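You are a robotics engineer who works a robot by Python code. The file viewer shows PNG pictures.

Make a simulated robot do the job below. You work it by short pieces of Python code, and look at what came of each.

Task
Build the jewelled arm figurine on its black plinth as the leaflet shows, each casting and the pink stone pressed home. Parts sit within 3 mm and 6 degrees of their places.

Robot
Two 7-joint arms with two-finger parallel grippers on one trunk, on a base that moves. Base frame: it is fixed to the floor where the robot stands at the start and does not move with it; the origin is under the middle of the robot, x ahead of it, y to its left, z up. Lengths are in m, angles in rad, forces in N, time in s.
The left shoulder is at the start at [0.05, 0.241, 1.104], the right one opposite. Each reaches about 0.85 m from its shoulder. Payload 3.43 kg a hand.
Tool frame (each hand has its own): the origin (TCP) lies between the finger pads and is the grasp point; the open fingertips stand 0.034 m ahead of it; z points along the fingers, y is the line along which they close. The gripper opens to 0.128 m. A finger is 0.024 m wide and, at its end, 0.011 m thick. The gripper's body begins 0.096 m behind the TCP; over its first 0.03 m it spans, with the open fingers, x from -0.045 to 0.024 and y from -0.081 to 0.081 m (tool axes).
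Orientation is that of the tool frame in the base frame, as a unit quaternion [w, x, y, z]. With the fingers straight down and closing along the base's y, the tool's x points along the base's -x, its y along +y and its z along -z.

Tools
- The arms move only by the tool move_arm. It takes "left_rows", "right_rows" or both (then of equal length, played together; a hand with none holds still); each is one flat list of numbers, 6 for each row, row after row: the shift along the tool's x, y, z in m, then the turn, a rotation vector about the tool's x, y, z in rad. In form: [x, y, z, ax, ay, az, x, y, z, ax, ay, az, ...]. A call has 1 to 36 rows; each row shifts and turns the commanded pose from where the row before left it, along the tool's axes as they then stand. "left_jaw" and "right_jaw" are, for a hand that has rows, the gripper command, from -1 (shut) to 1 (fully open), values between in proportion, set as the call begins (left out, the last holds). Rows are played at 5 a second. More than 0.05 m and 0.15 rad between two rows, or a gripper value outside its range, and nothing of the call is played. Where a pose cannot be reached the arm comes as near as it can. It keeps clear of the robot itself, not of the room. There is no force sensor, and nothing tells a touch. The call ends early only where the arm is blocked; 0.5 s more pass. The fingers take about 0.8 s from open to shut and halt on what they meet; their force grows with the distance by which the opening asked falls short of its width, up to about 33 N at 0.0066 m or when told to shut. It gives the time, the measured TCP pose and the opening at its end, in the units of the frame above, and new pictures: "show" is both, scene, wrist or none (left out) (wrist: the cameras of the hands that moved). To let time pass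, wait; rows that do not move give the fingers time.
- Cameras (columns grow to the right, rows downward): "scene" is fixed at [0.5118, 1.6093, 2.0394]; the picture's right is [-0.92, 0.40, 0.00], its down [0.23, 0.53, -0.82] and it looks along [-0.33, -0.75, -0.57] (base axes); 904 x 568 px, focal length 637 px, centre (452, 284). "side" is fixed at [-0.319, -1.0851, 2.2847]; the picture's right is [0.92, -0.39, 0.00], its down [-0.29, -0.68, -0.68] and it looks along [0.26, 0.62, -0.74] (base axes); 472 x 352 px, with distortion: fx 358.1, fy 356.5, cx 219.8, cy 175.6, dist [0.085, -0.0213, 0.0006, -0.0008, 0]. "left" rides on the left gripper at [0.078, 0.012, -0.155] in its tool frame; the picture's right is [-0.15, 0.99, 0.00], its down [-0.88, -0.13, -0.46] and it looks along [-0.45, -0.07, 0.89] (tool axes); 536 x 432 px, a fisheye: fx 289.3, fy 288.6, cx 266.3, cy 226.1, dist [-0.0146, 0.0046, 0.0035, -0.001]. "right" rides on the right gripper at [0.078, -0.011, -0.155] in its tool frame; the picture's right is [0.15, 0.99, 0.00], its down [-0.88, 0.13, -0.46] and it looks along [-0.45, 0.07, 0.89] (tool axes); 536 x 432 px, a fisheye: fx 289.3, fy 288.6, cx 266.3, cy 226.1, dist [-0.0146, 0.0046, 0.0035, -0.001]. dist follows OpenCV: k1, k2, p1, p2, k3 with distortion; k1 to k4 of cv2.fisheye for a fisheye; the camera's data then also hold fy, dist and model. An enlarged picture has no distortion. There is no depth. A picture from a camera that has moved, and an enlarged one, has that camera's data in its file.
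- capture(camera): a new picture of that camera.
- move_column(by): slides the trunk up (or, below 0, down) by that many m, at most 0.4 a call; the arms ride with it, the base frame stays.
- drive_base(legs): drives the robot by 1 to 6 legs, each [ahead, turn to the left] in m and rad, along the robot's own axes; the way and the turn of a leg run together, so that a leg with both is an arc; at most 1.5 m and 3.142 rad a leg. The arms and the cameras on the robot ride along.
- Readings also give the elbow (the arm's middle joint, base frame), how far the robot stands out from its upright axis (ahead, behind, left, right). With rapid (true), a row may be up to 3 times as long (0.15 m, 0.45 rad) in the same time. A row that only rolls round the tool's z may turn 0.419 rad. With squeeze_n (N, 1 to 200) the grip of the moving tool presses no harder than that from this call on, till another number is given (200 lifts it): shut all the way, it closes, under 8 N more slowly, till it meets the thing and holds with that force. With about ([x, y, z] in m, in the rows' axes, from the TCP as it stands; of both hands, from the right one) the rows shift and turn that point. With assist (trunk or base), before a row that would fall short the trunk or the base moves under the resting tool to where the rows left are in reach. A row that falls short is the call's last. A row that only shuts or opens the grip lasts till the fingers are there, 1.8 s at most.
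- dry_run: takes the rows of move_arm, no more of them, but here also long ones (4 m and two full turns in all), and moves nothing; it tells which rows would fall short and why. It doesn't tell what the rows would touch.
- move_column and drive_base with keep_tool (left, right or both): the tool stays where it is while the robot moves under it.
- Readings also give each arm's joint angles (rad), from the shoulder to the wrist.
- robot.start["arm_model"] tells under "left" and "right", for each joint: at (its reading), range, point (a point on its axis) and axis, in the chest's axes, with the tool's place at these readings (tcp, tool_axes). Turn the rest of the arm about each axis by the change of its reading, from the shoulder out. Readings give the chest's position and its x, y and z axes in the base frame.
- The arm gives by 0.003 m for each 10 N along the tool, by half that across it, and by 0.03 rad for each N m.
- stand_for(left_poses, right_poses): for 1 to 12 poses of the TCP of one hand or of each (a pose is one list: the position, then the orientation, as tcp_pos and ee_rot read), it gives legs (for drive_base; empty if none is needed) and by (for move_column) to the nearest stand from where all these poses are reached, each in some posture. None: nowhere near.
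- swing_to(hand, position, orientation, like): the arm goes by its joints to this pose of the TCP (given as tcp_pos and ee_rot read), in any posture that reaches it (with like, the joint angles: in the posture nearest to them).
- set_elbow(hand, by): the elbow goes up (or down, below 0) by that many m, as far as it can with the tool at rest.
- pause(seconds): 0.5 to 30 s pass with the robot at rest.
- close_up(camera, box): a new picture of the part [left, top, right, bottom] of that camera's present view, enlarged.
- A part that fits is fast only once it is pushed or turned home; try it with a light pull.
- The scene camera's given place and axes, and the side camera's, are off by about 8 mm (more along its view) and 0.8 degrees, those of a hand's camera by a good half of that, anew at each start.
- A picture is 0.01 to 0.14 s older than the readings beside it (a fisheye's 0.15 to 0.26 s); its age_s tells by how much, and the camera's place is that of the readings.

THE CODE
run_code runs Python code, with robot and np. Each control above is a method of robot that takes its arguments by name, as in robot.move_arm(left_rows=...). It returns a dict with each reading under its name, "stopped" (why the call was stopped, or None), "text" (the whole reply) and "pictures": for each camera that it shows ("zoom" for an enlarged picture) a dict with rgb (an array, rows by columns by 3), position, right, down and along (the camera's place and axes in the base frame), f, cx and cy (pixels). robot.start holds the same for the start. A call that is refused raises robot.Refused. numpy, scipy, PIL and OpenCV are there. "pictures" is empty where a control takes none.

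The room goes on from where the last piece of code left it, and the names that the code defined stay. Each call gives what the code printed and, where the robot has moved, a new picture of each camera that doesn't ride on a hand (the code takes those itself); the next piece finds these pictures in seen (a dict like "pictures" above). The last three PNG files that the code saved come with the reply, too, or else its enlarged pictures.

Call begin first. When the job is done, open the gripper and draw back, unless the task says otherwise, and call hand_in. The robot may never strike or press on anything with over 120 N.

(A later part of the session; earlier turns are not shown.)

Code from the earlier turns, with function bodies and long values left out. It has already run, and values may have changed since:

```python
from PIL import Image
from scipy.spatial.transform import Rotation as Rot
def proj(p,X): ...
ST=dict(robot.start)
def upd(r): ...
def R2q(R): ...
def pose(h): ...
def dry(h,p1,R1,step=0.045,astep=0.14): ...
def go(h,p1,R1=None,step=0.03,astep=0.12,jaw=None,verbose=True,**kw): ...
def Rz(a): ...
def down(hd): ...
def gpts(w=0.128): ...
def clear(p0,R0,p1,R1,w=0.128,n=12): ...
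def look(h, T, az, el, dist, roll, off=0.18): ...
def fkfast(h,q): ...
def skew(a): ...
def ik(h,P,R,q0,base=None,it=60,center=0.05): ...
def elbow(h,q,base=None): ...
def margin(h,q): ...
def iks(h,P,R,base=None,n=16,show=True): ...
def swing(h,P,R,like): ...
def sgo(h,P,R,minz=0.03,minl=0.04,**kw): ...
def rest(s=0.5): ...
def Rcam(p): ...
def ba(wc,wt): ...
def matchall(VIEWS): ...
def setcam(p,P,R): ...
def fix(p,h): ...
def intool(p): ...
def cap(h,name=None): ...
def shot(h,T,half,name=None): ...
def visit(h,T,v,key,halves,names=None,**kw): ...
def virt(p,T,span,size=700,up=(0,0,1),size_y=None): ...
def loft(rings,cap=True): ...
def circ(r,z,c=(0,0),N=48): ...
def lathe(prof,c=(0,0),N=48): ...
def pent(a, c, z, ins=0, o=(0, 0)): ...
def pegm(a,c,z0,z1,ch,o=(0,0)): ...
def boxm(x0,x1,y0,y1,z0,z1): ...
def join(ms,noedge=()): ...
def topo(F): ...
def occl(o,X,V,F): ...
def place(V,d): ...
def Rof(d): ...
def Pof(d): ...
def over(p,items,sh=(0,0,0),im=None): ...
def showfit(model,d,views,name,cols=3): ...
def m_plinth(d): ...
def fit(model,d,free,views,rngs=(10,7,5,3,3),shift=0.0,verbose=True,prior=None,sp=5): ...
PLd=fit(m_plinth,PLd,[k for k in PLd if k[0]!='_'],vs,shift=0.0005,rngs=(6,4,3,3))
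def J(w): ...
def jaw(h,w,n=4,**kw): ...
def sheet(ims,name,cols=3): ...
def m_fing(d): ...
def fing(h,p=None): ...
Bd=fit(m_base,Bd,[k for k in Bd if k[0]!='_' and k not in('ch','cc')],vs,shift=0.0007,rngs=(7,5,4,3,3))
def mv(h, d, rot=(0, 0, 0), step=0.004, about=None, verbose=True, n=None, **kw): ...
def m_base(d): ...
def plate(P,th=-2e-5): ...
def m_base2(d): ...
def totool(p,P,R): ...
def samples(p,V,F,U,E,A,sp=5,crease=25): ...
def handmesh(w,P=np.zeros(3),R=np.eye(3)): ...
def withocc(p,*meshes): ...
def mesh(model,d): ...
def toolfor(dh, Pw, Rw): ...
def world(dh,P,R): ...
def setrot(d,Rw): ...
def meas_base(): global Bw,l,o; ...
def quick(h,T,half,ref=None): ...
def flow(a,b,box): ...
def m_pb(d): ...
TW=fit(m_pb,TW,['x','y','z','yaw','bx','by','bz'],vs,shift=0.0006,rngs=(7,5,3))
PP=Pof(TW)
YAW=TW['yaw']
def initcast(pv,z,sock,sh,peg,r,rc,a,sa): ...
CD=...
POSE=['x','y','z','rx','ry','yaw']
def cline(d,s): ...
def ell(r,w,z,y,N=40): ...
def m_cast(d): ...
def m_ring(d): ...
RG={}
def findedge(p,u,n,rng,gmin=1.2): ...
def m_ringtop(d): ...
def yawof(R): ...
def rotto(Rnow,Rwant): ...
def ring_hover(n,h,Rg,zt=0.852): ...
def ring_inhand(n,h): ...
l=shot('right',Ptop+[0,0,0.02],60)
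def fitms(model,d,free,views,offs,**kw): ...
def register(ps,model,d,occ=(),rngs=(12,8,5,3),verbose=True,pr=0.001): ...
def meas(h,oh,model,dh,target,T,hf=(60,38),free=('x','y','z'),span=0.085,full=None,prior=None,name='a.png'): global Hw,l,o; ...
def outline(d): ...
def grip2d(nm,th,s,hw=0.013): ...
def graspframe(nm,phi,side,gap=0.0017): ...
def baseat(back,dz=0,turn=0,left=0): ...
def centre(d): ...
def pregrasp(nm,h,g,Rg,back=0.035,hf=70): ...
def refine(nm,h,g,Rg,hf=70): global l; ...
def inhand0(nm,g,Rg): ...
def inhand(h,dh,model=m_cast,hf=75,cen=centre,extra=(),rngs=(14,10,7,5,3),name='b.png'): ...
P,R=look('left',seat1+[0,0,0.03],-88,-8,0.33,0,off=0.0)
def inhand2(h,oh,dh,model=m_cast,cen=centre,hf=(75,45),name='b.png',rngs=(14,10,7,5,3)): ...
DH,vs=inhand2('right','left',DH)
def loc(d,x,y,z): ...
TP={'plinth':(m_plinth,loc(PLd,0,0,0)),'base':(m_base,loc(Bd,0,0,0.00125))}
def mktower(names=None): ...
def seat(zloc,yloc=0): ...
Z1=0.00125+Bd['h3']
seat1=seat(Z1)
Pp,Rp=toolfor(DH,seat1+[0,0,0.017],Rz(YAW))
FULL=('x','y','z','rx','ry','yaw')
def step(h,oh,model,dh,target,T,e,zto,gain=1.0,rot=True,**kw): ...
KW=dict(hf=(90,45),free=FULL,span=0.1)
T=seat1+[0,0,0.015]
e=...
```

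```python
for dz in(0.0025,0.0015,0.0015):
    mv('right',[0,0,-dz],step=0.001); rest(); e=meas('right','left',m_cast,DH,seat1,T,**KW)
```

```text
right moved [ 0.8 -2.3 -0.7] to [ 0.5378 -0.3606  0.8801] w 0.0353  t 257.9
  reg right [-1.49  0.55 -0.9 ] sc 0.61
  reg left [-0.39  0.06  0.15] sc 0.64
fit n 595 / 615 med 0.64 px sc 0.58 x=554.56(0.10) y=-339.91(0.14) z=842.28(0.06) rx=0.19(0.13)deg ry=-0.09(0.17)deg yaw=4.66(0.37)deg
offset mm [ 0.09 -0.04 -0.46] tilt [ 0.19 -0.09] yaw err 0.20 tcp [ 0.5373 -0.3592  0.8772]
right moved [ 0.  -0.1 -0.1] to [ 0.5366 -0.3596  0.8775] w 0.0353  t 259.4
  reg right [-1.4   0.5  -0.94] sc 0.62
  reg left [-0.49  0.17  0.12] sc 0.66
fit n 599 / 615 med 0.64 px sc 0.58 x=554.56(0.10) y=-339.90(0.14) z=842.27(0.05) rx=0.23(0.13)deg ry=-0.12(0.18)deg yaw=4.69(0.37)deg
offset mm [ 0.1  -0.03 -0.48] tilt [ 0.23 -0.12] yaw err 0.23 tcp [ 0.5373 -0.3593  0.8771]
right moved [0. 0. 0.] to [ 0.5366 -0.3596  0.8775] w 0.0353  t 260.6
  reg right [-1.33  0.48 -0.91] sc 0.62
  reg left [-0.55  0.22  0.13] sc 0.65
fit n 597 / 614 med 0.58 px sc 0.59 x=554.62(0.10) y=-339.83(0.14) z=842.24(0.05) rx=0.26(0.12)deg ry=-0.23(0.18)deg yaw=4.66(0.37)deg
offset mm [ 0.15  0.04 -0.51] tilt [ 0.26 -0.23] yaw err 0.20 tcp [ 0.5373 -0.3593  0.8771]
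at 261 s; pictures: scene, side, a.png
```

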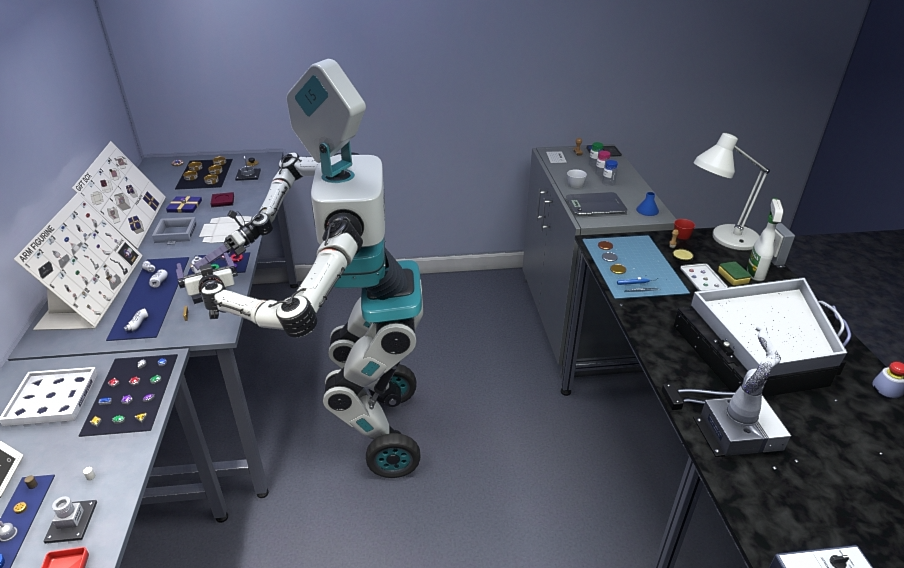

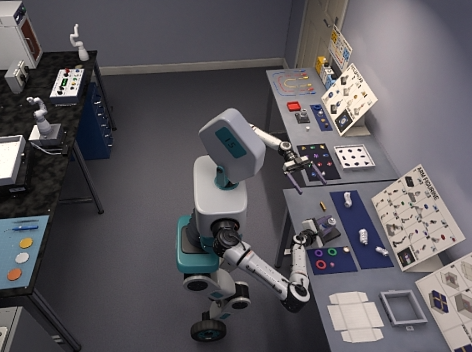

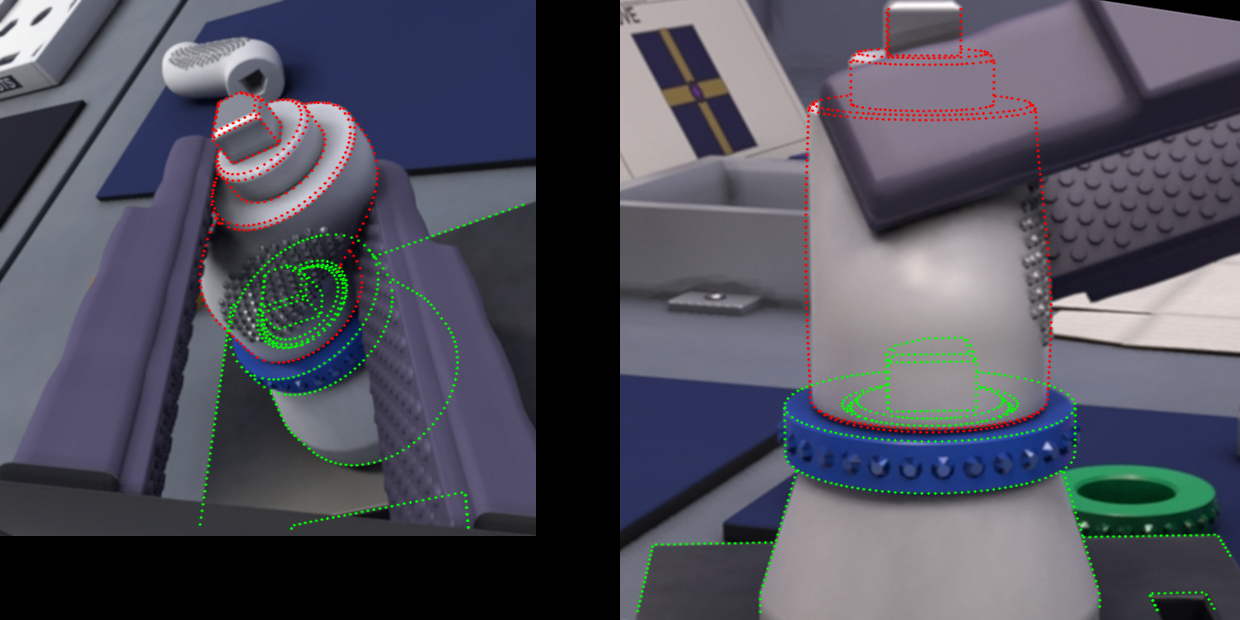

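```python
mv('right',[0,0,-0.001],step=0.001); rest(); e=meas('right','left',m_cast,DH,seat1,T,**KW); oa=shot('left',seat1,55)
mv('right',[0,0,0.0038],step=0.001); mv('right',[0,0,0.003],step=0.001); rest(); ob=shot('left',seat1,55)
TWs=dict(TW)
def lifttest(oa,ob,Ts,half=16):
    out=[]
    for n,X in Ts.items():
        u,v=proj(oa,X)[0].round().astype(int); f=flow(oa,ob,[u-half*2,v-half,u+half*2,v+half]); dzpx=(proj(oa,np.array(X)+[0,0,0.001])-proj(oa,X))[0]
        out.append('%s up %.2f mm (c %.2f)'%(n,f[:2]@dzpx/(dzpx@dzpx),f[2]))
    print('; '.join(out))
lifttest(oa,ob,{'part':seat1+[0,0.01,0.036],'ring':seat1+[0,0.022,-0.005],'base':PP+[0.025,0.005,0.012]})
sheet([virt(p,seat1,0.13,600)['rgb'] for p in(oa,ob)],'b.png')
```

```text
right moved [0. 0. 0.] to [ 0.5366 -0.3596  0.8775] w 0.0353  t 261.6
  reg right [-0.43  0.01 -0.53] sc 0.64
  reg left [-0.67  0.09  0.07] sc 0.66
fit n 590 / 602 med 0.65 px sc 0.58 x=554.52(0.10) y=-339.94(0.14) z=842.26(0.06) rx=0.20(0.13)deg ry=-0.32(0.18)deg yaw=4.67(0.37)deg
offset mm [ 0.06 -0.07 -0.48] tilt [ 0.2  -0.32] yaw err 0.21 tcp [ 0.5379 -0.36    0.8776]
right moved [0.  0.1 0. ] to [ 0.5366 -0.3595  0.8775] w 0.0353  t 263.0
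right moved [-0.2 -0.3  0.4] to [ 0.5364 -0.3598  0.8779] w 0.0353  t 263.9
part up 1.00 mm (c 0.99); ring up 0.92 mm (c 0.95); base up 1.54 mm (c 1.00)
at 264 s; pictures: scene, side, a.png, b.png
```

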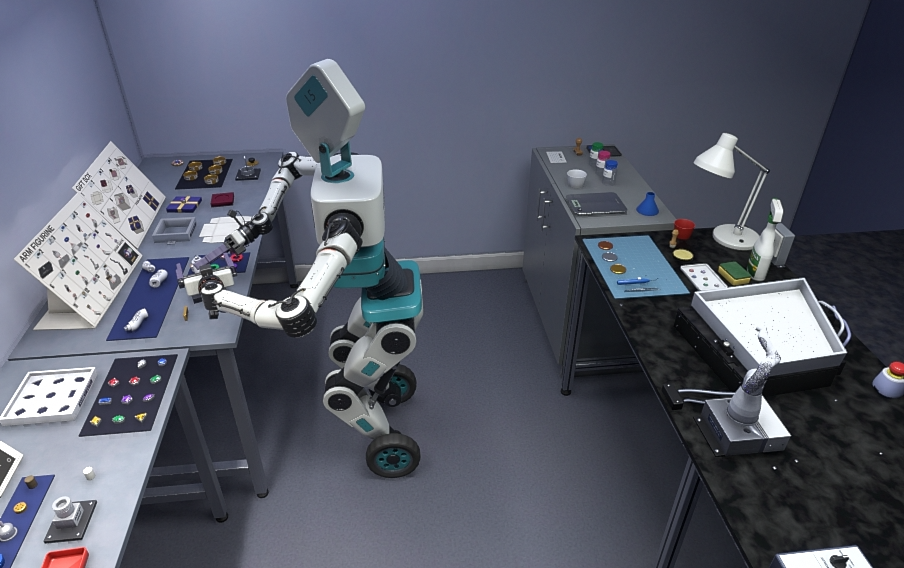

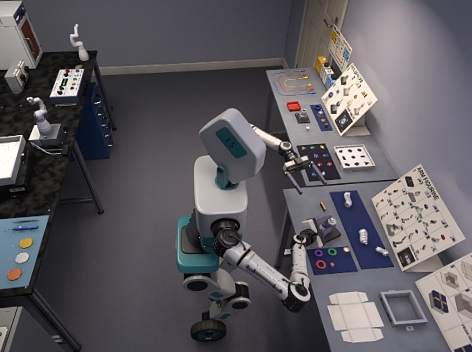

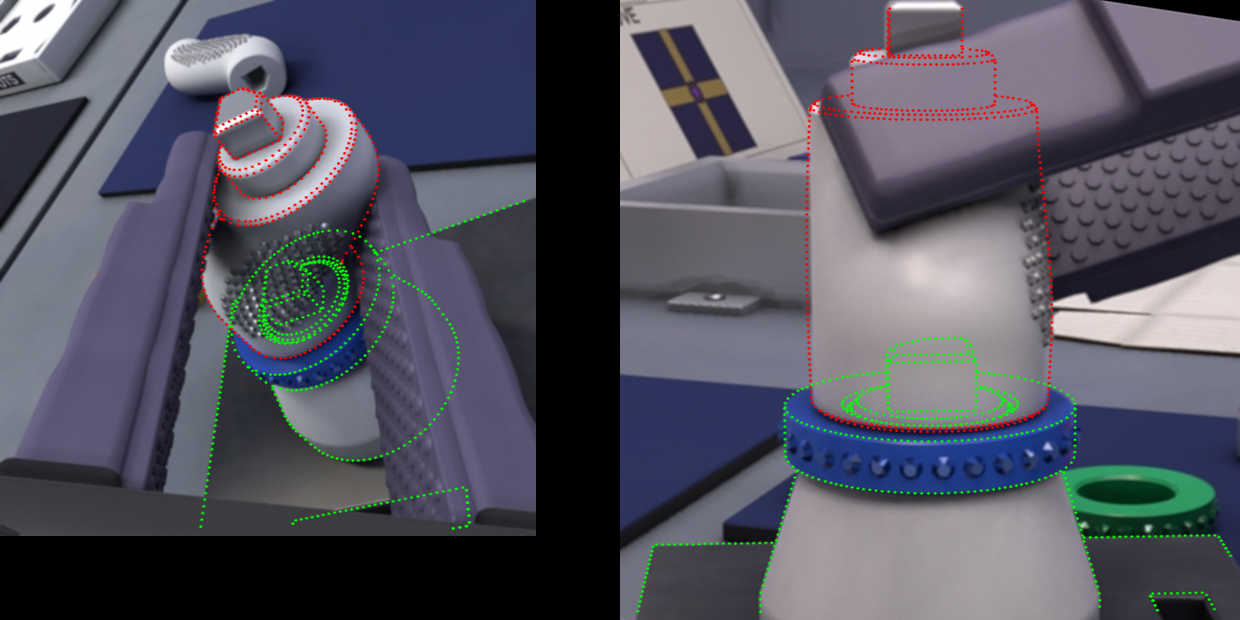

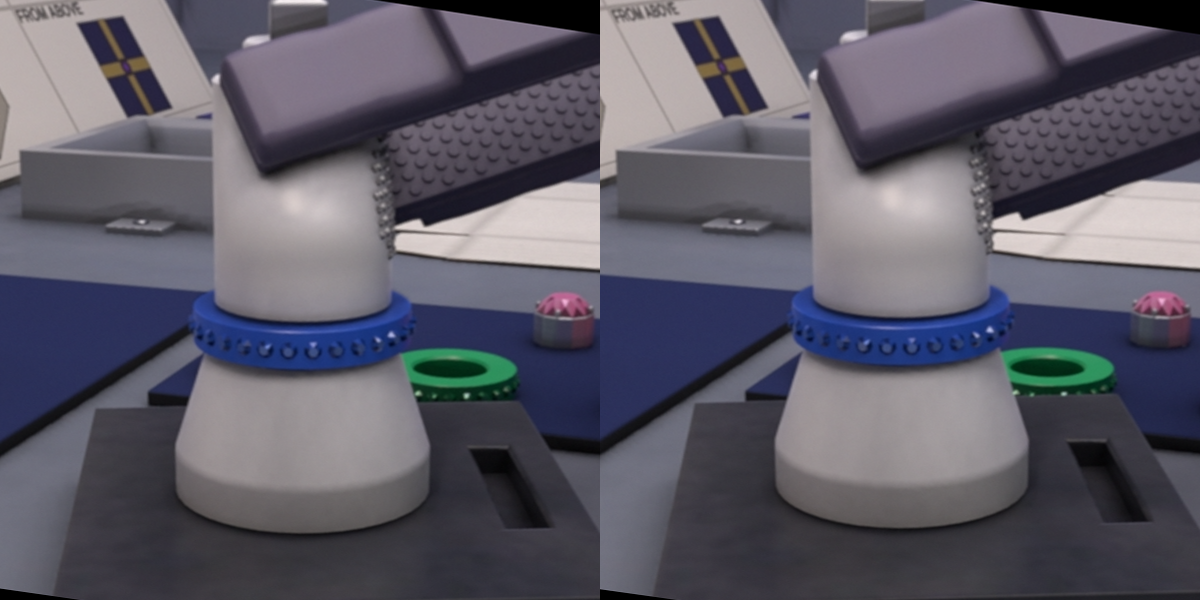

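```python
mv('right',[0,0,-0.003],step=0.001); rest()
jaw('right',0.048,n=5)
P,R=pose('right'); mv('right',-R[:,2]*0.02,step=0.004); mv('right',-R[:,2]*0.05,step=0.012); rest()
TP['c1']=(m_cast,loc(CD['c1'],0,0,Z1-0.0005)); TOWER=mktower()
def towerfit(T,hf,name='a.png',cams=('right','left')):
    global TW,PP,YAW
    ps=[shot(h,T,f) for h,f in zip(cams,hf)]; hms=[handmesh(ST[h+'_width'],p['P'],p['R']) for h,p in zip(cams,ps)]
    vs=[withocc(p,*hms) for p in ps]
    f=fit(TOWER,TW,['x','y','z','yaw'],vs,shift=0.0006,rngs=(14,10,7,5,3),prior=dict(z=0.0002,yaw=0.02))
    showfit(TOWER,f,vs,name); f.pop('_sh'); f['z']=TW['z']; TW=f; PP=Pof(TW); YAW=TW['yaw']; return vs
vs=towerfit(seat(0.05),(85,65))
```

```text
right moved [ 0.  -0.3 -0.3] to [ 0.5379 -0.3605  0.8785] w 0.0352  t 265.3
jaw right 0.0482 None 267.4
right moved [-17.9  -4.2   5.5] to [ 0.519  -0.3658  0.8837] w 0.0482  t 268.8
right moved [-46.7 -14.7  13.5] to [ 0.4723 -0.3805  0.8972] w 0.0482  t 270.1
fit n 1348 / 1385 med 0.60 px sc 0.66 x=553.37(0.43) y=-340.87(0.44) z=799.75(0.18) yaw=4.28(0.08)deg
  shifts [[-0.84, -0.35, -0.09], [0.82, 0.33, -0.33]]
at 271 s; pictures: scene, side, a.png
```

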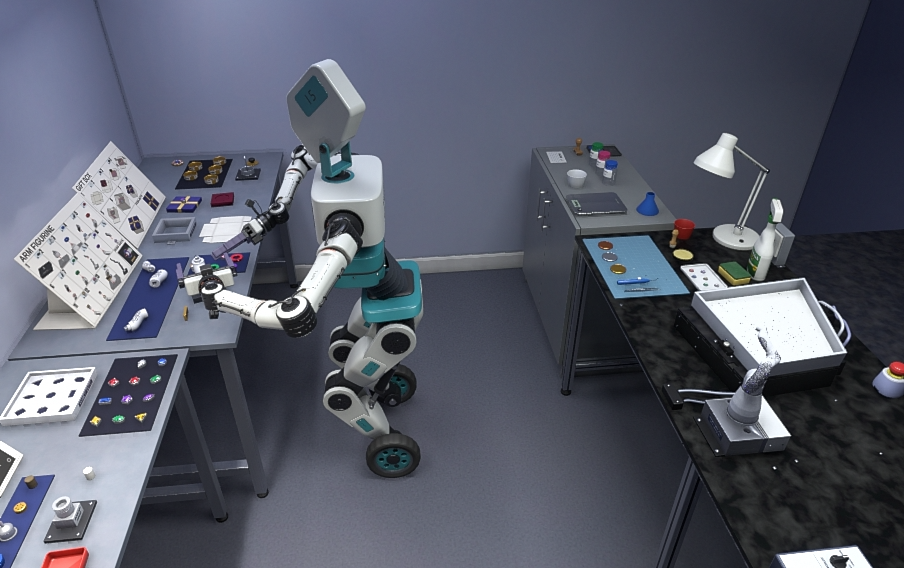

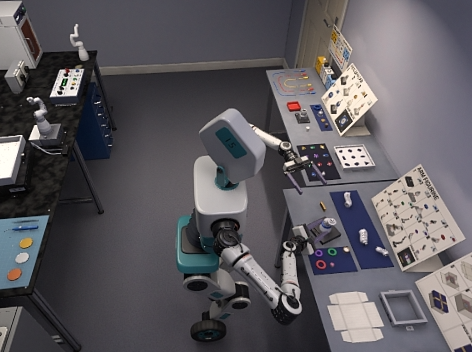

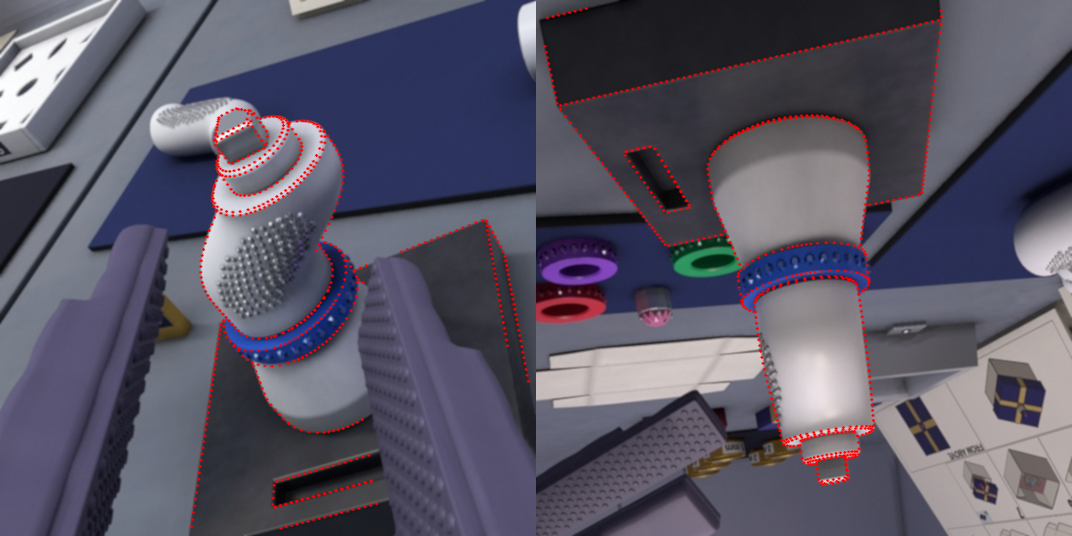

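```python
def towerclear(p0,R0,p1,R1,w,extra=None,n=15):
    V=place(TOWER(TW)[0],TW)[::3]; G=gpts(w)
    if extra is not None: G=np.vstack([G,extra])
    from scipy.spatial import cKDTree
    kd=cKDTree(V); rv=Rot.from_matrix(R0.T@R1).as_rotvec()
    return round(min(kd.query(G@(R0@Rot.from_rotvec(rv*s).as_matrix()).T+p0+(p1-p0)*s)[0].min() for s in np.linspace(0,1,n)),3)
def sgo(h,P,R,minz=0.03,minl=0.04,mint=0.025,extra=None,**kw):
    P=np.array(P,float); p0,R0=pose(h); w=max(ST[h+'_width'],0.064*(kw.get('jaw') or -1)+0.064 if 'jaw' in kw else 0)
    cz,cl=clear(p0,R0,P,R,w); ct=towerclear(p0,R0,P,R,w,extra); t=dry(h,P,R)
    if cz<minz or cl<minl or ct<mint or not t.startswith('every row'):
        print('NOT GOING',cz,cl,ct,t); return False
    r=go(h,P,R,**kw)
    if ST[h+'_elbow'][2]<0.92: print('elbow low',ST[h+'_elbow'])
    return not r['stopped']
def pick_ring(n,h,hdg):
    Rg=down(np.radians(hdg)); Pb=Pof(RG[n])
    l,f=ring_hover(n,h,Rg)
    mv(h,np.array([f['x'],f['y'],0.8235])-l['P'],rot=rotto(l['R'],Rg),step=0.006); rest()
    l=shot(h,Pof(f)+[0,0,0.008],70)
    f=fit(m_ringtop,f,['x','y','z'],[withocc(l,handmesh(ST[h+'_width'],l['P'],l['R']))],rngs=(12,8,5,3),prior=dict(z=0.0006))
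    Image.fromarray(over(l,[(m_ringtop,f),fing(h,l)])).save('a.png'); dd=Pof(f)+[0,0,0.0352]-l['P']; print('to go',dd*1000); return dd
P,R=pose('right'); ok=sgo('right',[0.45,-0.44,0.97],R,mint=0.02)
Rg=down(np.radians(24)); Pb=Pof(RG['red'])
if ok and sgo('right',[Pb[0],Pb[1],0.94],Rg,jaw=J(0.055)):
    print(ST['right_joint angles']); dd=pick_ring('red','right',24)
```

```text
right at [ 0.4494 -0.44    0.9686] err mm [-0.6  0.  -1.4] ang deg 0.19 w 0.0482 t 271.9
right at [ 0.4284 -0.4936  0.9405] err mm [ 0.8746 -0.3159  0.5   ] ang deg 0.46 w 0.0554 t 276.7
[1.667, 0.665, -1.464, 1.611, 1.66, -1.738, 0.206]
right at [ 0.4284 -0.4935  0.8511] err mm [ 0.8746 -0.2159 -0.9   ] ang deg 0.58 w 0.0554 t 278.2
fit n 448 / 448 med 0.24 px sc 0.91 x=428.61(0.02) y=-493.28(0.03)
right moved [  0.   -1.6 -28.5] to [ 0.4285 -0.4949  0.823 ] w 0.0554  t 280.1
fit n 440 / 448 med 0.19 px sc 0.89 x=427.82(0.08) y=-493.91(0.06) z=784.10(0.21)
to go [-0.9783  0.8689 -3.8189]
at 281 s; pictures: scene, side, a.png
```

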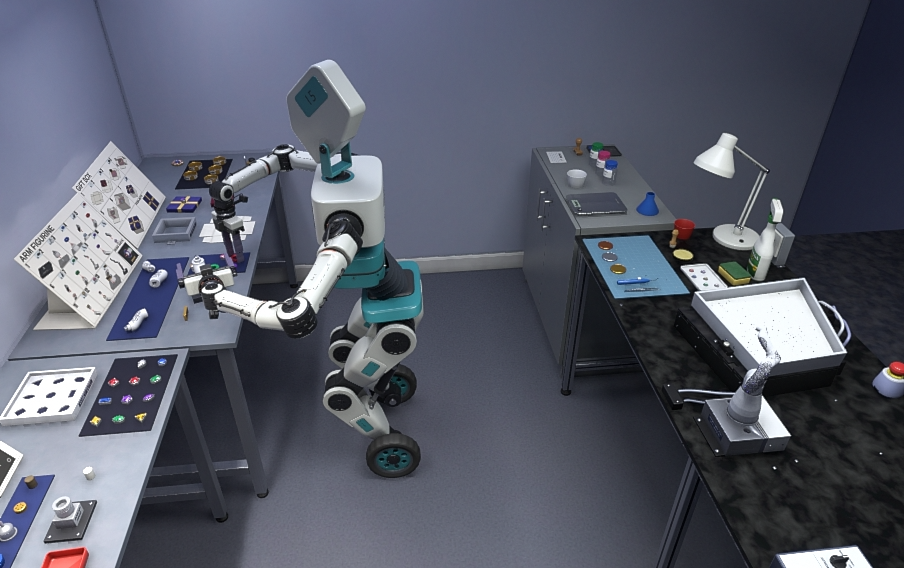

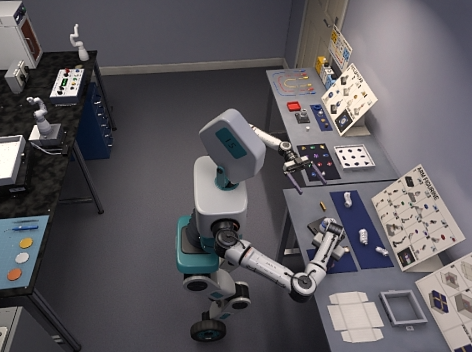

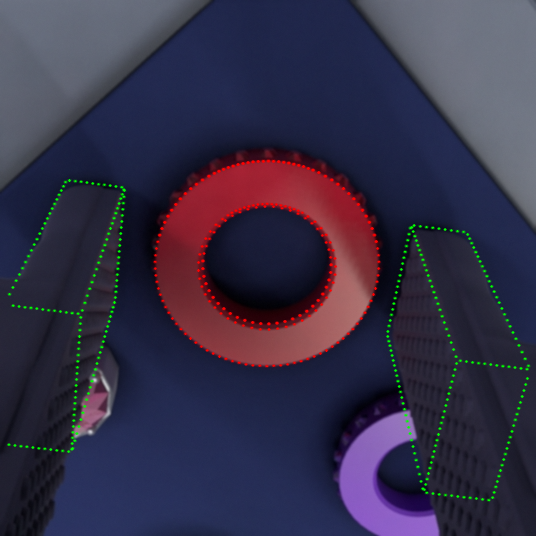

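```python
def grip_ring(n,h,dd,zup):
    mv(h,dd+[0,0,0.0003],step=0.002); jaw(h,0.0,n=8,squeeze_n=15)
    mv(h,[0,0,0.02],step=0.005); P,R=pose(h); go(h,[P[0],P[1],zup],R,step=0.02); rest()
    return ring_inhand(n,h)
Y1=CD['c1']['off']; ZS1=Z1-0.0005+CD['c1']['H']; Ptop=seat(ZS1,Y1); print(Ptop)
RH,v=grip_ring('red','right',dd,Ptop[2]+0.095)
P,R=look('left',Ptop+[0,0,0.012],-88,-14,0.34,0,off=0.0); sgo('left',P,R)
Pt,Rt=toolfor(RH,Ptop+[0,0,0.028],Rz(np.radians(40)))
if sgo('right',Pt+[0,0,0.03],Rt,step=0.02):
    go('right',Pt,Rt,step=0.008); rest(); T=Ptop+[0,0,0.014]
    e=meas('right','left',m_ringtop,RH,Ptop,T,full=m_ring)
```

```text
[ 0.555  -0.3629  0.8888]
right moved [ 0.   1.6 -4.3] to [ 0.4282 -0.4934  0.8187] w 0.0552  t 281.5
jaw right 0.0417 None 284.2
right moved [-0.4 -0.9 20.1] to [ 0.4279 -0.494   0.8392] w 0.0417  t 285.5
right at [ 0.4282 -0.4948  0.9842] err mm [ 0.3    -0.8     0.3736] ang deg 0.11 w 0.0417 t 287.5
fit n 482 / 486 med 0.44 px sc 0.68 x=0.66(0.17) y=0.18(0.06) z=34.60(0.31) rx=-0.14(0.34)deg ry=0.15(0.34)deg
left at [ 0.538  -0.2025  1.0203] err mm [ 0.5829  0.2561 -0.965 ] ang deg 0.32 w 0.1276 t 288.9
right at [ 0.556  -0.3633  0.9786] err mm [ 0.3702 -0.5865 -2.8251] ang deg 0.20 w 0.0417 t 291.4
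right at [ 0.5549 -0.3614  0.953 ] err mm [-0.7298  1.3135  1.5749] ang deg 0.46 w 0.0417 t 292.6
  reg right [ 1.79  0.3  -1.49] sc 0.58
  reg left [ 0.99  0.07 -0.59] sc 0.60
fit n 582 / 592 med 0.56 px sc 0.68 x=552.52(0.03) y=-360.74(0.03) z=919.15(0.04)
offset mm [-2.49  2.14 30.33] tilt [0.37 0.33] yaw err 35.89 tcp [ 0.5548 -0.3608  0.9532]
at 293 s; pictures: scene, side, a.png
```

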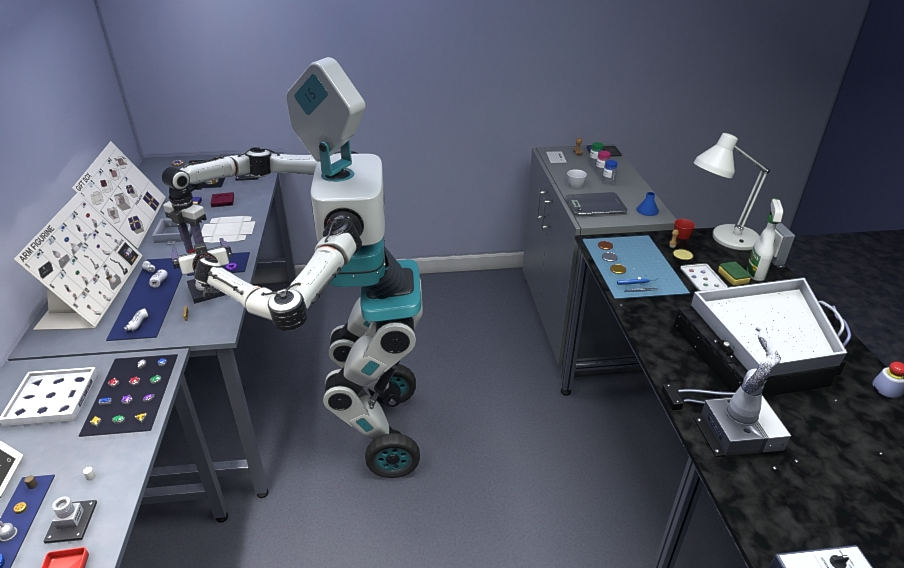

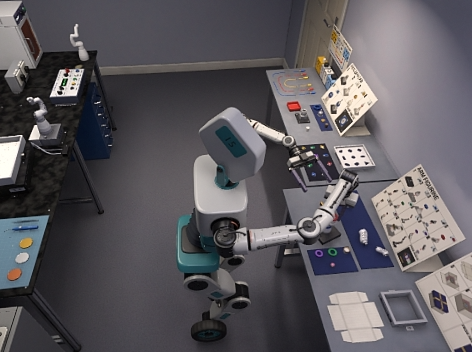

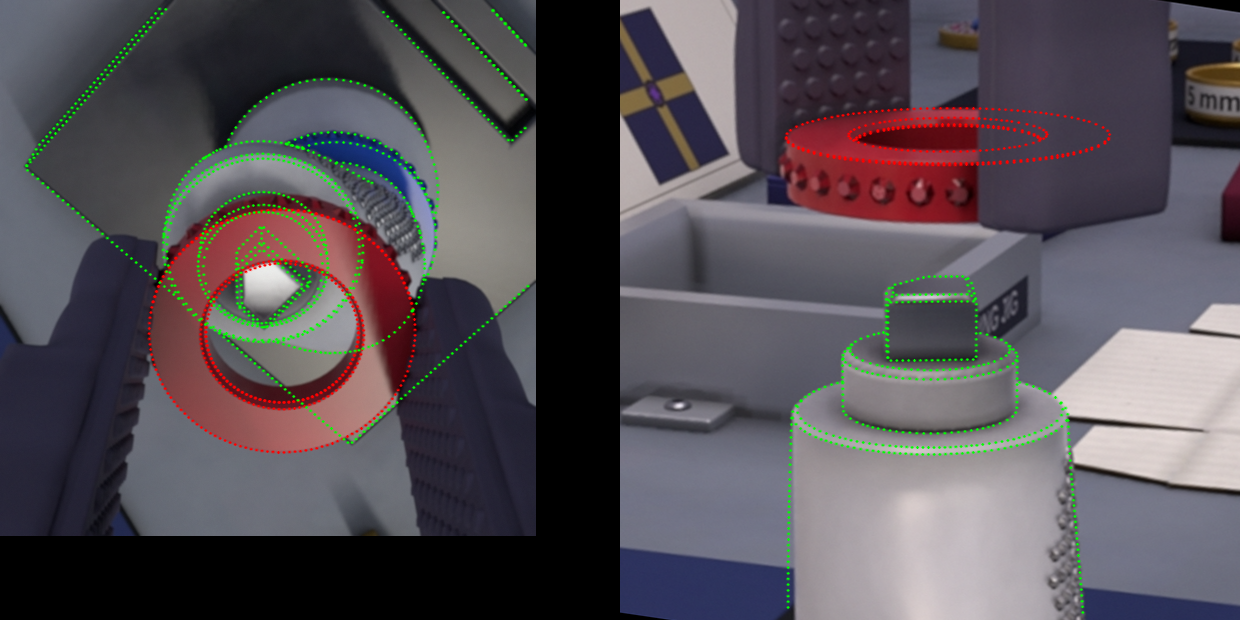

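```python
def lower_ring(h,oh,e,stages=(0.0205,0.0115)):
    for z in stages:
        mv(h,[-0.85*e[0],-0.85*e[1],z-e[2]],step=0.0025); rest(); e=meas(h,oh,m_ringtop,RH,Ptop,T,full=m_ring)
    for k in range(3):
        if np.hypot(*e[:2])<0.0007: break
        mv(h,[-0.7*e[0],-0.7*e[1],0.0112-e[2]],step=0.002); rest(); e=meas(h,oh,m_ringtop,RH,Ptop,T,full=m_ring)
    if np.hypot(*e[:2])<0.001:
        mv(h,[-0.5*e[0],-0.5*e[1],0.0045-e[2]],step=0.0015); rest(); e=meas(h,oh,m_ringtop,RH,Ptop,T,full=m_ring)
        if e[2]<0.0065: mv(h,[-0.5*e[0],-0.5*e[1],0.0002-e[2]],step=0.0015); rest(); e=meas(h,oh,m_ringtop,RH,Ptop,T,full=m_ring)
    return e
e=lower_ring('right','left',e)
```

```text
right moved [ 2.3 -2.  -8.6] to [ 0.5573 -0.3633  0.9444] w 0.0417  t 294.3
  reg right [1.29 0.75 0.27] sc 0.54
  reg left [ 1.   -0.15 -0.85] sc 0.60
fit n 583 / 593 med 0.50 px sc 0.70 x=555.20(0.03) y=-363.67(0.03) z=909.15(0.04)
offset mm [ 0.18 -0.79 20.32] tilt [0.39 0.36] yaw err 35.85 tcp [ 0.5571 -0.3633  0.9447]
right moved [  0.    0.6 -10.4] to [ 0.5571 -0.3628  0.9341] w 0.0417  t 295.9
  reg right [ 0.59  0.66 -1.08] sc 0.50
  reg left [ 0.89  0.12 -0.79] sc 0.58
fit n 591 / 601 med 0.48 px sc 0.73 x=555.31(0.03) y=-363.30(0.03) z=899.81(0.04)
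offset mm [ 0.3  -0.43 10.98] tilt [0.32 0.33] yaw err 35.89 tcp [ 0.5564 -0.363   0.9344]
right moved [-0.3 -0.5 -4.9] to [ 0.5568 -0.3633  0.929 ] w 0.0417  t 297.9
  reg right [ 1.13 -0.37 -0.05] sc 0.52
  reg left [ 0.78 -0.32 -0.61] sc 0.58
fit n 566 / 575 med 0.52 px sc 0.71 x=555.37(0.03) y=-362.86(0.03) z=894.03(0.04)
offset mm [0.35 0.02 5.2 ] tilt [0.38 0.31] yaw err 35.89 tcp [ 0.5571 -0.3636  0.9293]
right moved [ 0.3  0.2 -5.4] to [ 0.5569 -0.3635  0.9238] w 0.0417  t 299.6
  reg right [ 0.91  0.67 -0.03] sc 0.50
  reg left [ 0.81  0.06 -0.58] sc 0.55
fit n 541 / 552 med 0.43 px sc 0.75 x=555.28(0.03) y=-363.29(0.03) z=888.44(0.04)
offset mm [ 0.27 -0.41 -0.39] tilt [0.34 0.27] yaw err 35.89 tcp [ 0.5567 -0.363   0.9237]
at 300 s; pictures: scene, side, a.png
```

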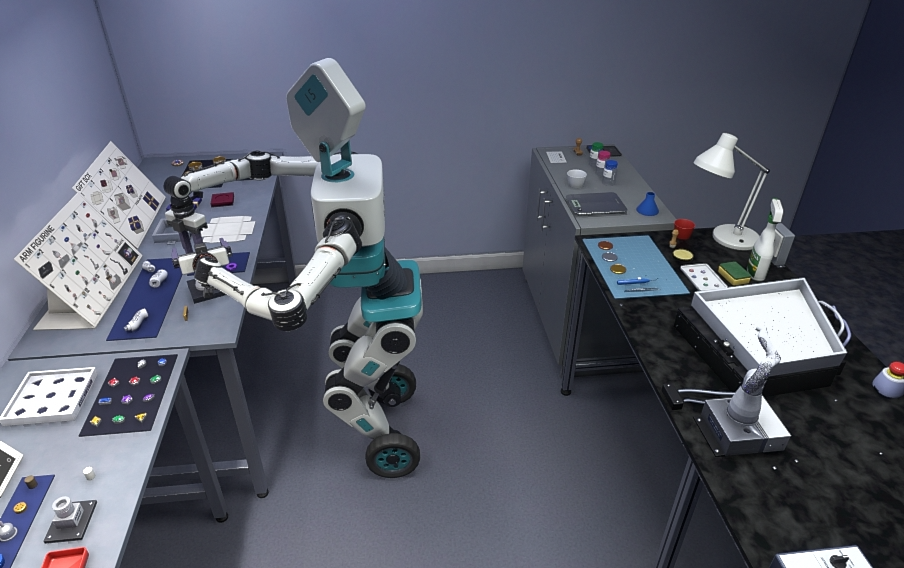

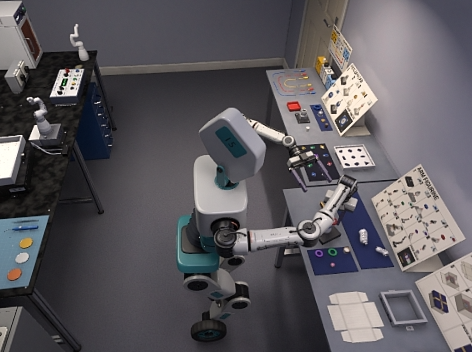

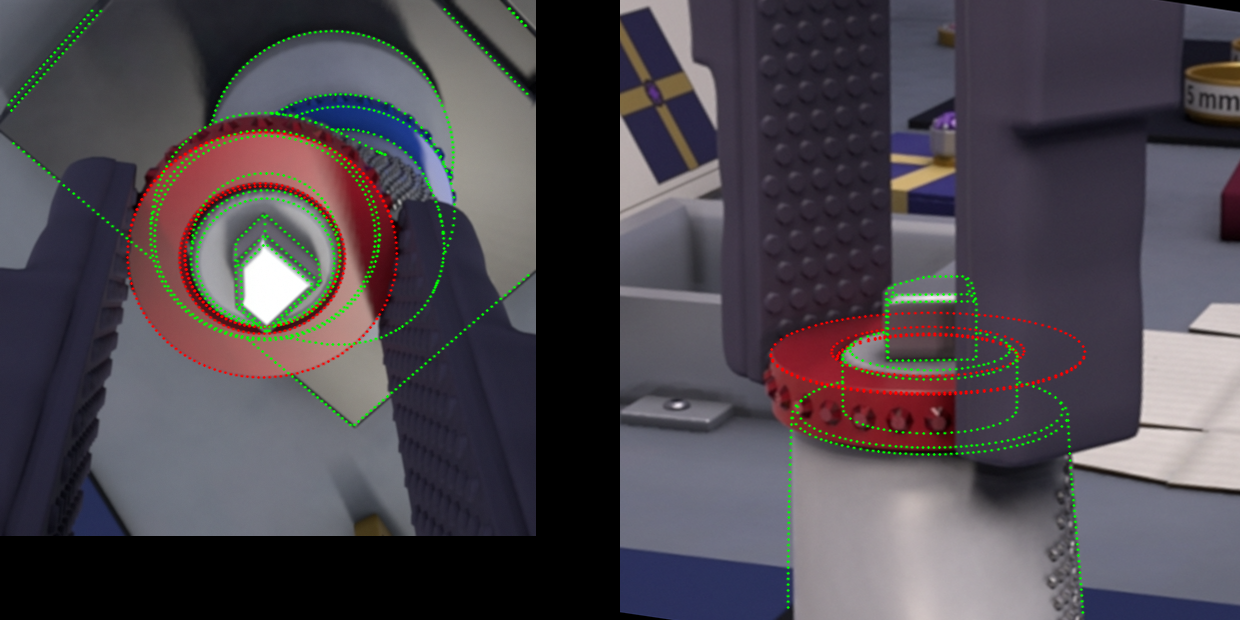

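```python
jaw('right',0.06,n=5); mv('right',[0,0,0.02],step=0.005); mv('right',[0,0,0.07],step=0.014); rest()
TP['red']=(m_ring,loc(RG['red'],0,Y1,ZS1-0.0001)); TP['red'][1]['h']=0.0082; TOWER=mktower()
vs=towerfit(seat(0.07,Y1/2),(60,55))
Z2=ZS1+CD['c1']['hc']; seat2=seat(Z2,Y1); print(seat2)
g,Rg,W,ext=graspframe('c2',20,1); d=CD['c2']
Pk,Rk=Pof(d)+Rof(d)@g,Rof(d)@Rg; Pp,Rp=seat2+Rz(YAW)@g,Rz(YAW)@Rg
print(W,ext,'pick',Pk,Rk[:,2],Rk[:,0],'clear',clear(Pk,Rk,Pk,Rk,0.05),towerclear(Pk-Rk[:,2]*0.11,Rk,Pk,Rk,0.05)); iks('right',Pk,Rk,baseat(-0.15),n=8)
print('place',Pp); iks('right',Pp,Rp,n=8)
```

```text
jaw right 0.0596 None 301.6
right moved [-1.5 -0.6 21.3] to [ 0.5555 -0.3635  0.9424] w 0.0596  t 302.9
right moved [ 2.   1.1 70.1] to [ 0.5575 -0.3624  1.0125] w 0.0596  t 304.3
fit n 1743 / 1791 med 0.75 px sc 0.61 x=554.34(0.42) y=-341.29(0.45) z=799.61(0.18) yaw=4.51(0.07)deg
  shifts [[0.23, 1.08, -0.97], [-0.21, -1.08, -0.72]]
[ 0.5561 -0.3633  0.8973]
0.034221202861679 0.012535214516944454 pick [ 0.6891 -0.4579  0.822 ] [ 0.2184  0.2666 -0.9387] [-0.5941 -0.7269 -0.3446] clear (np.float64(0.003), np.float64(0.098)) 0.07
    [ 1.73  0.4  -2.04  1.32 -1.15  0.9   2.68] m 0.32 elbow [ 0.38 -0.64  1.14]
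    [ 1.26  0.43 -1.25  1.32 -1.75  1.35  2.74] m 0.26 elbow [ 0.36 -0.64  1.02]
    [ 0.9   0.16 -0.54  1.32  0.8  -1.75 -0.61] m 0.25 elbow [ 0.37 -0.57  0.92]
place [ 0.537  -0.3774  0.9359]
    [ 1.1   0.78 -1.38  2.09  0.13 -0.75 -1.44] m 0.42 elbow [ 0.13 -0.66  1.  ]
    [ 0.35  0.23 -0.43  2.09 -2.76  1.01  0.59] m 0.11 elbow [ 0.09 -0.5   0.83]
at 305 s; pictures: scene, side, a.png
```

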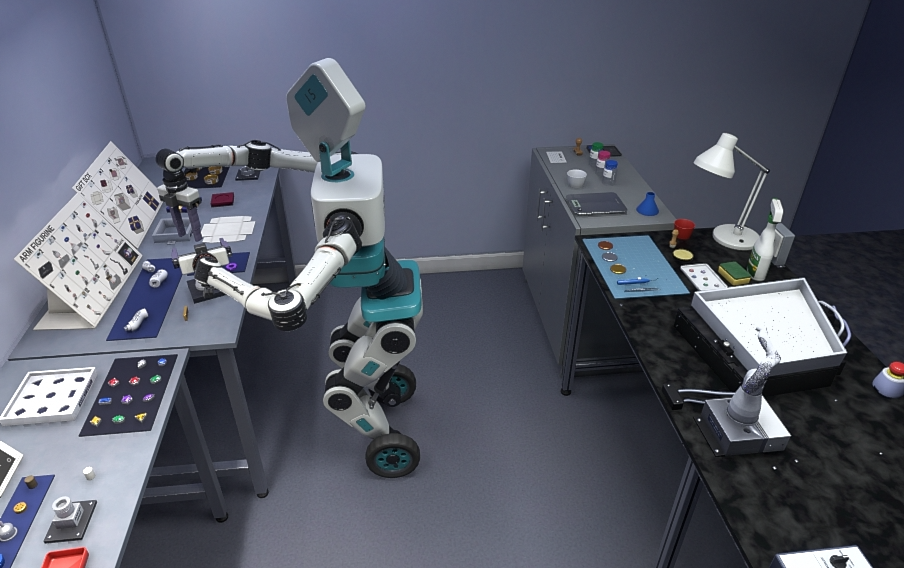

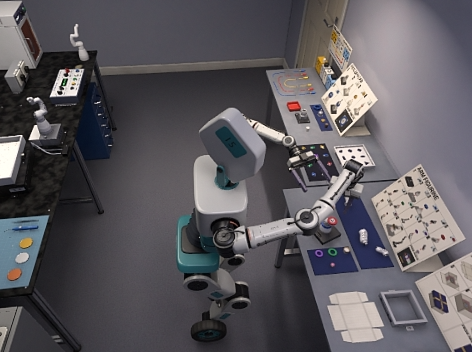

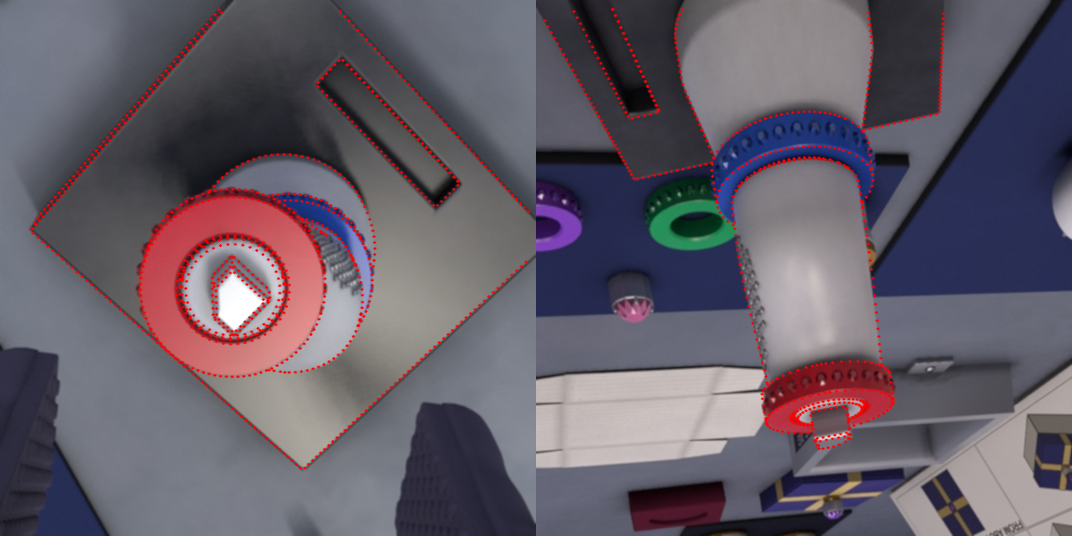

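```python
P,R=pose('right'); sgo('right',[0.50,-0.47,1.01],R)
P,R=pose('left'); sgo('left',P+[0,0.05,0.02],R)
r=upd(robot.drive_base(legs=[[0.15,0]])); print(r['stopped'],ST['robot x, y, heading']); rest()
if sgo('right',Pk-Rk[:,2]*0.11,Rk,jaw=J(W+0.015)):
    print(ST['right_joint angles'],ST['right_elbow'])
    Pk,Rk=pregrasp('c2','right',g,Rg)
    mv('right',Pk-l['P']-Rk[:,2]*0.003,rot=rotto(l['R'],Rk),step=0.006); rest()
    Pk,Rk=refine('c2','right',g,Rg)
```

```text
right at [ 0.4987 -0.4694  1.0111] err mm [-1.3  0.6  1.1] ang deg 0.11 w 0.0596 t 306.2
left at [ 0.5379 -0.1538  1.0407] err mm [-0.5 -1.3  0.8] ang deg 0.28 w 0.1276 t 307.0
None [0.1678, -0.2021, -0.339]
right at [ 0.6636 -0.4872  0.9239] err mm [-1.4673  0.0121 -1.3956] ang deg 0.27 w 0.0495 t 311.5
[1.513, 0.557, -1.347, 1.422, 1.614, -1.424, -0.368] [0.3452, -0.6785, 1.0922]
right at [ 0.6825 -0.4672  0.8549] err mm [1.0558 0.0173 0.0104] ang deg 0.44 w 0.0495 t 313.4
fit n 453 / 465 med 0.30 px sc 0.72 x=707.39(0.11) y=-421.70(0.13) z=802.13(0.20) rx=2.16(0.08)deg
to go [  5.6   9.3 -32.4] in tool [ 1.   1.3 34.1] rot [-0.19 -0.35 -0.14]
right moved [  7.    8.5 -30.1] to [ 0.6894 -0.4585  0.8248] w 0.0495  t 315.4
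fit n 517 / 534 med 0.35 px sc 0.64 x=708.67(0.09) y=-421.22(0.11) z=801.69(0.14) rx=2.25(0.06)deg
to go [ 0.7  1.4 -3.6] in tool [-0.2  0.4  4. ] rot [ 0.01 -0.01  0.33]
at 316 s; pictures: scene, side, a.png
```

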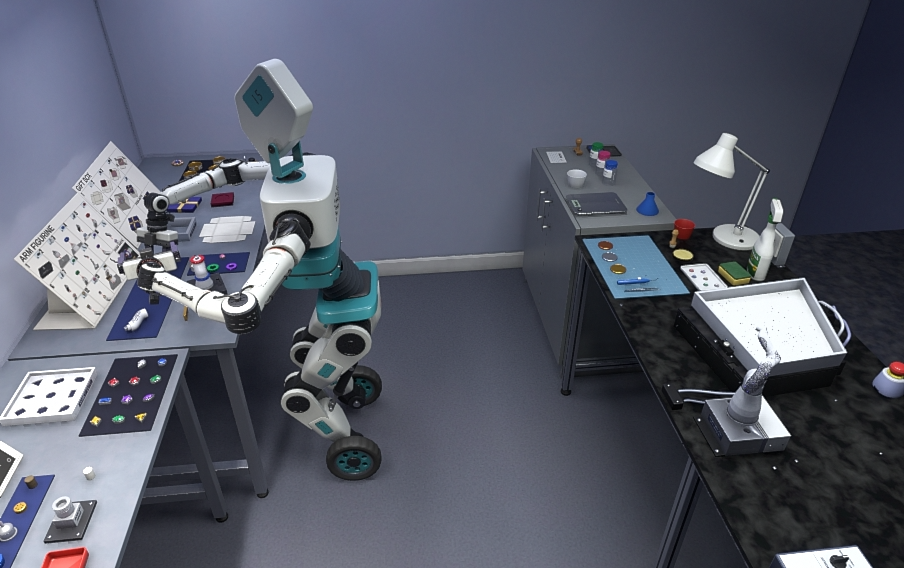

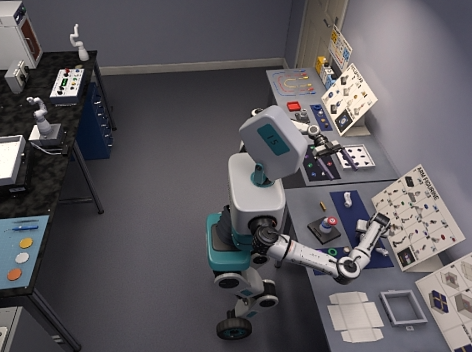

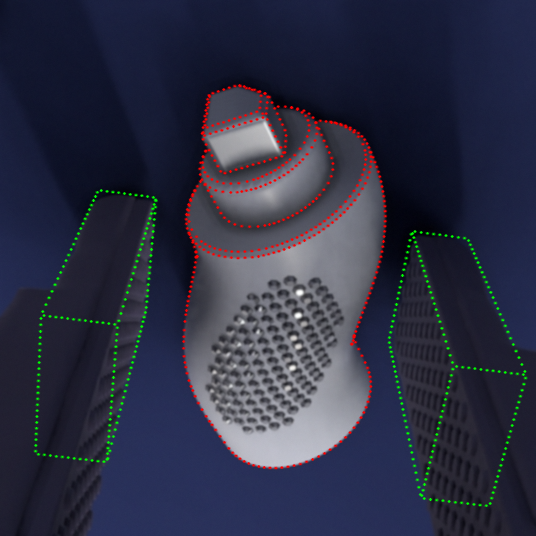

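```python
mv('right',Pk-l['P']+[0,0,0.0003],step=0.002); rest()
jaw('right',0.0,n=8,squeeze_n=7); jaw('right',0.0,n=4,squeeze_n=200); rest()
DH,v=inhand('right',inhand0('c2',g,Rg)); print(Pof(DH)-Pof(inhand0('c2',g,Rg)))
mv('right',[0,0,0.02],step=0.004); mv('right',[0,-0.04,0.19],step=0.02)
r=upd(robot.drive_base(legs=[[-0.15,0]])); print(r['stopped'],ST['robot x, y, heading']); rest()
DH,v=inhand('right',DH)
```

```text
right moved [ 0.3  0.3 -3.5] to [ 0.6896 -0.4583  0.8213] w 0.0495  t 316.6
jaw right 0.0332 None 320.1
jaw right 0.0327 None 321.0
fit n 443 / 470 med 0.43 px sc 0.59 x=-30.27(0.16) y=7.51(0.09) z=32.94(0.23) rx=0.83(0.09)deg ry=0.33(0.23)deg yaw=-1.10(0.68)deg
[ 0.0002 -0.0002  0.0004]
right moved [-1.2  2.1 21.7] to [ 0.6885 -0.456   0.843 ] w 0.0327  t 323.0
right moved [ -0.1 -41.2 188.5] to [ 0.6884 -0.4972  1.0315] w 0.0327  t 325.4
None [0.0259, -0.1553, -0.332]
fit n 426 / 465 med 0.50 px sc 0.54 x=-30.46(0.17) y=7.41(0.10) z=33.41(0.25) rx=0.89(0.10)deg ry=0.47(0.24)deg yaw=-1.45(0.74)deg
at 328 s; pictures: scene, side, b.png
```

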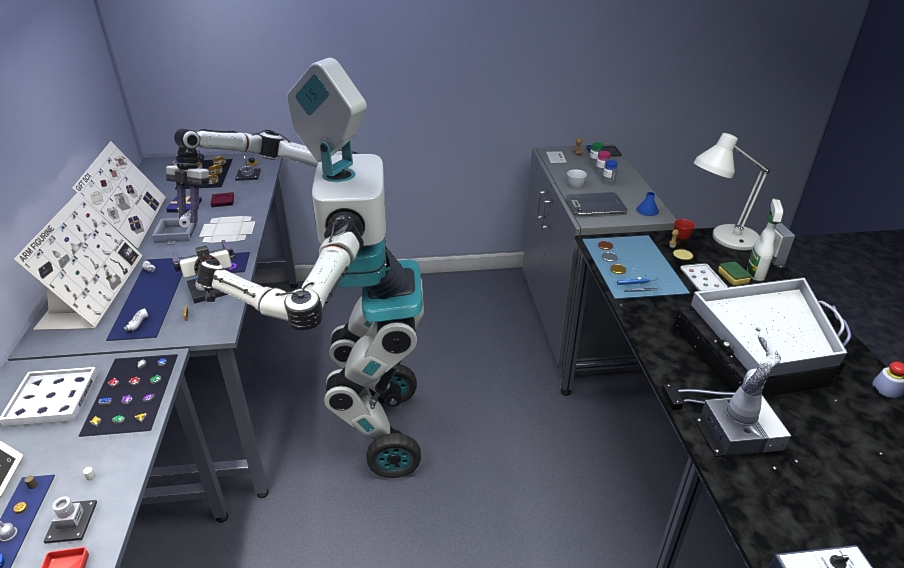

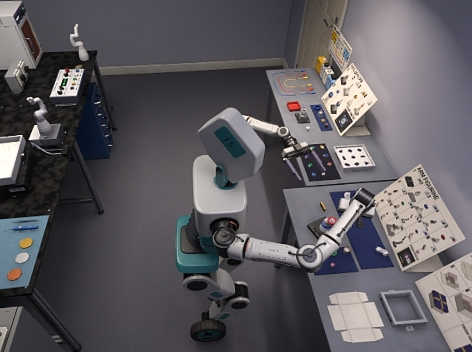

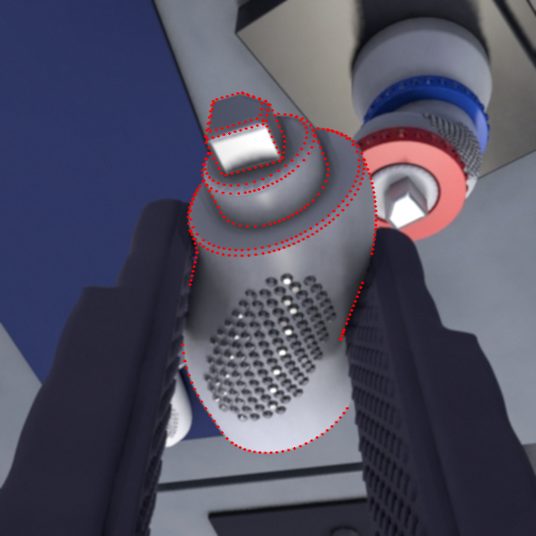

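```python
P,R=look('left',seat2+[0,0,0.025],-88,-8,0.33,0,off=0.0); sgo('left',P,R)
Pp,Rp=toolfor(DH,seat2+[0,0,0.085],Rz(YAW)); ex_=mesh(m_cast,DH)[0][::5]
if sgo('right',Pp,Rp,step=0.02,astep=0.1,extra=ex_):
    rest(); print(ST['right_joint angles'],ST['right_elbow'])
    DH,vs=inhand2('right','left',DH)
    Pp,Rp=toolfor(DH,seat2+[0,0,0.018],Rz(YAW))
    go('right',Pp+[0,0,0.012],Rp,step=0.012); go('right',Pp,Rp,step=0.004); rest()
    T=seat2+[0,0,0.018]; e=meas('right','left',m_cast,DH,seat2,T,**KW)
```

```text
left at [ 0.542  -0.202   1.0245] err mm [ 3.5838 -0.636   0.5686] ang deg 0.14 w 0.1276 t 328.3
right at [ 0.5356 -0.3774  1.0218] err mm [-0.593   0.361   0.8116] ang deg 0.24 w 0.0327 t 333.4
[1.578, 0.829, -1.641, 2.14, 0.36, -0.73, -1.312] [0.1334, -0.6779, 1.105]
fit n 738 / 795 med 0.49 px sc 0.54 x=-29.33(0.51) y=7.97(0.53) z=33.43(0.51) rx=1.05(0.09)deg ry=-0.04(0.16)deg yaw=-0.30(0.51)deg
  shifts [[-1.09, -0.66, 0.07], [1.16, 0.7, -0.07]]
right at [ 0.5375 -0.3783  0.9678] err mm [ 1.4807 -1.2943  1.836 ] ang deg 0.25 w 0.0327 t 335.9
right at [ 0.5377 -0.3741  0.9529] err mm [ 1.6807  2.9057 -1.064 ] ang deg 0.47 w 0.0327 t 337.0
  reg right [-1.07  0.23 -0.43] sc 0.61
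  reg left [-0.25 -1.65 -1.76] sc 0.60
fit n 480 / 517 med 0.43 px sc 0.59 x=558.08(0.08) y=-361.76(0.14) z=915.11(0.08) rx=-0.12(0.13)deg ry=-0.23(0.18)deg yaw=4.44(0.45)deg
offset mm [ 2.01  1.52 17.77] tilt [-0.12 -0.23] yaw err -0.07 tcp [ 0.5373 -0.3752  0.9531]
at 338 s; pictures: scene, side, b.png, a.png
```

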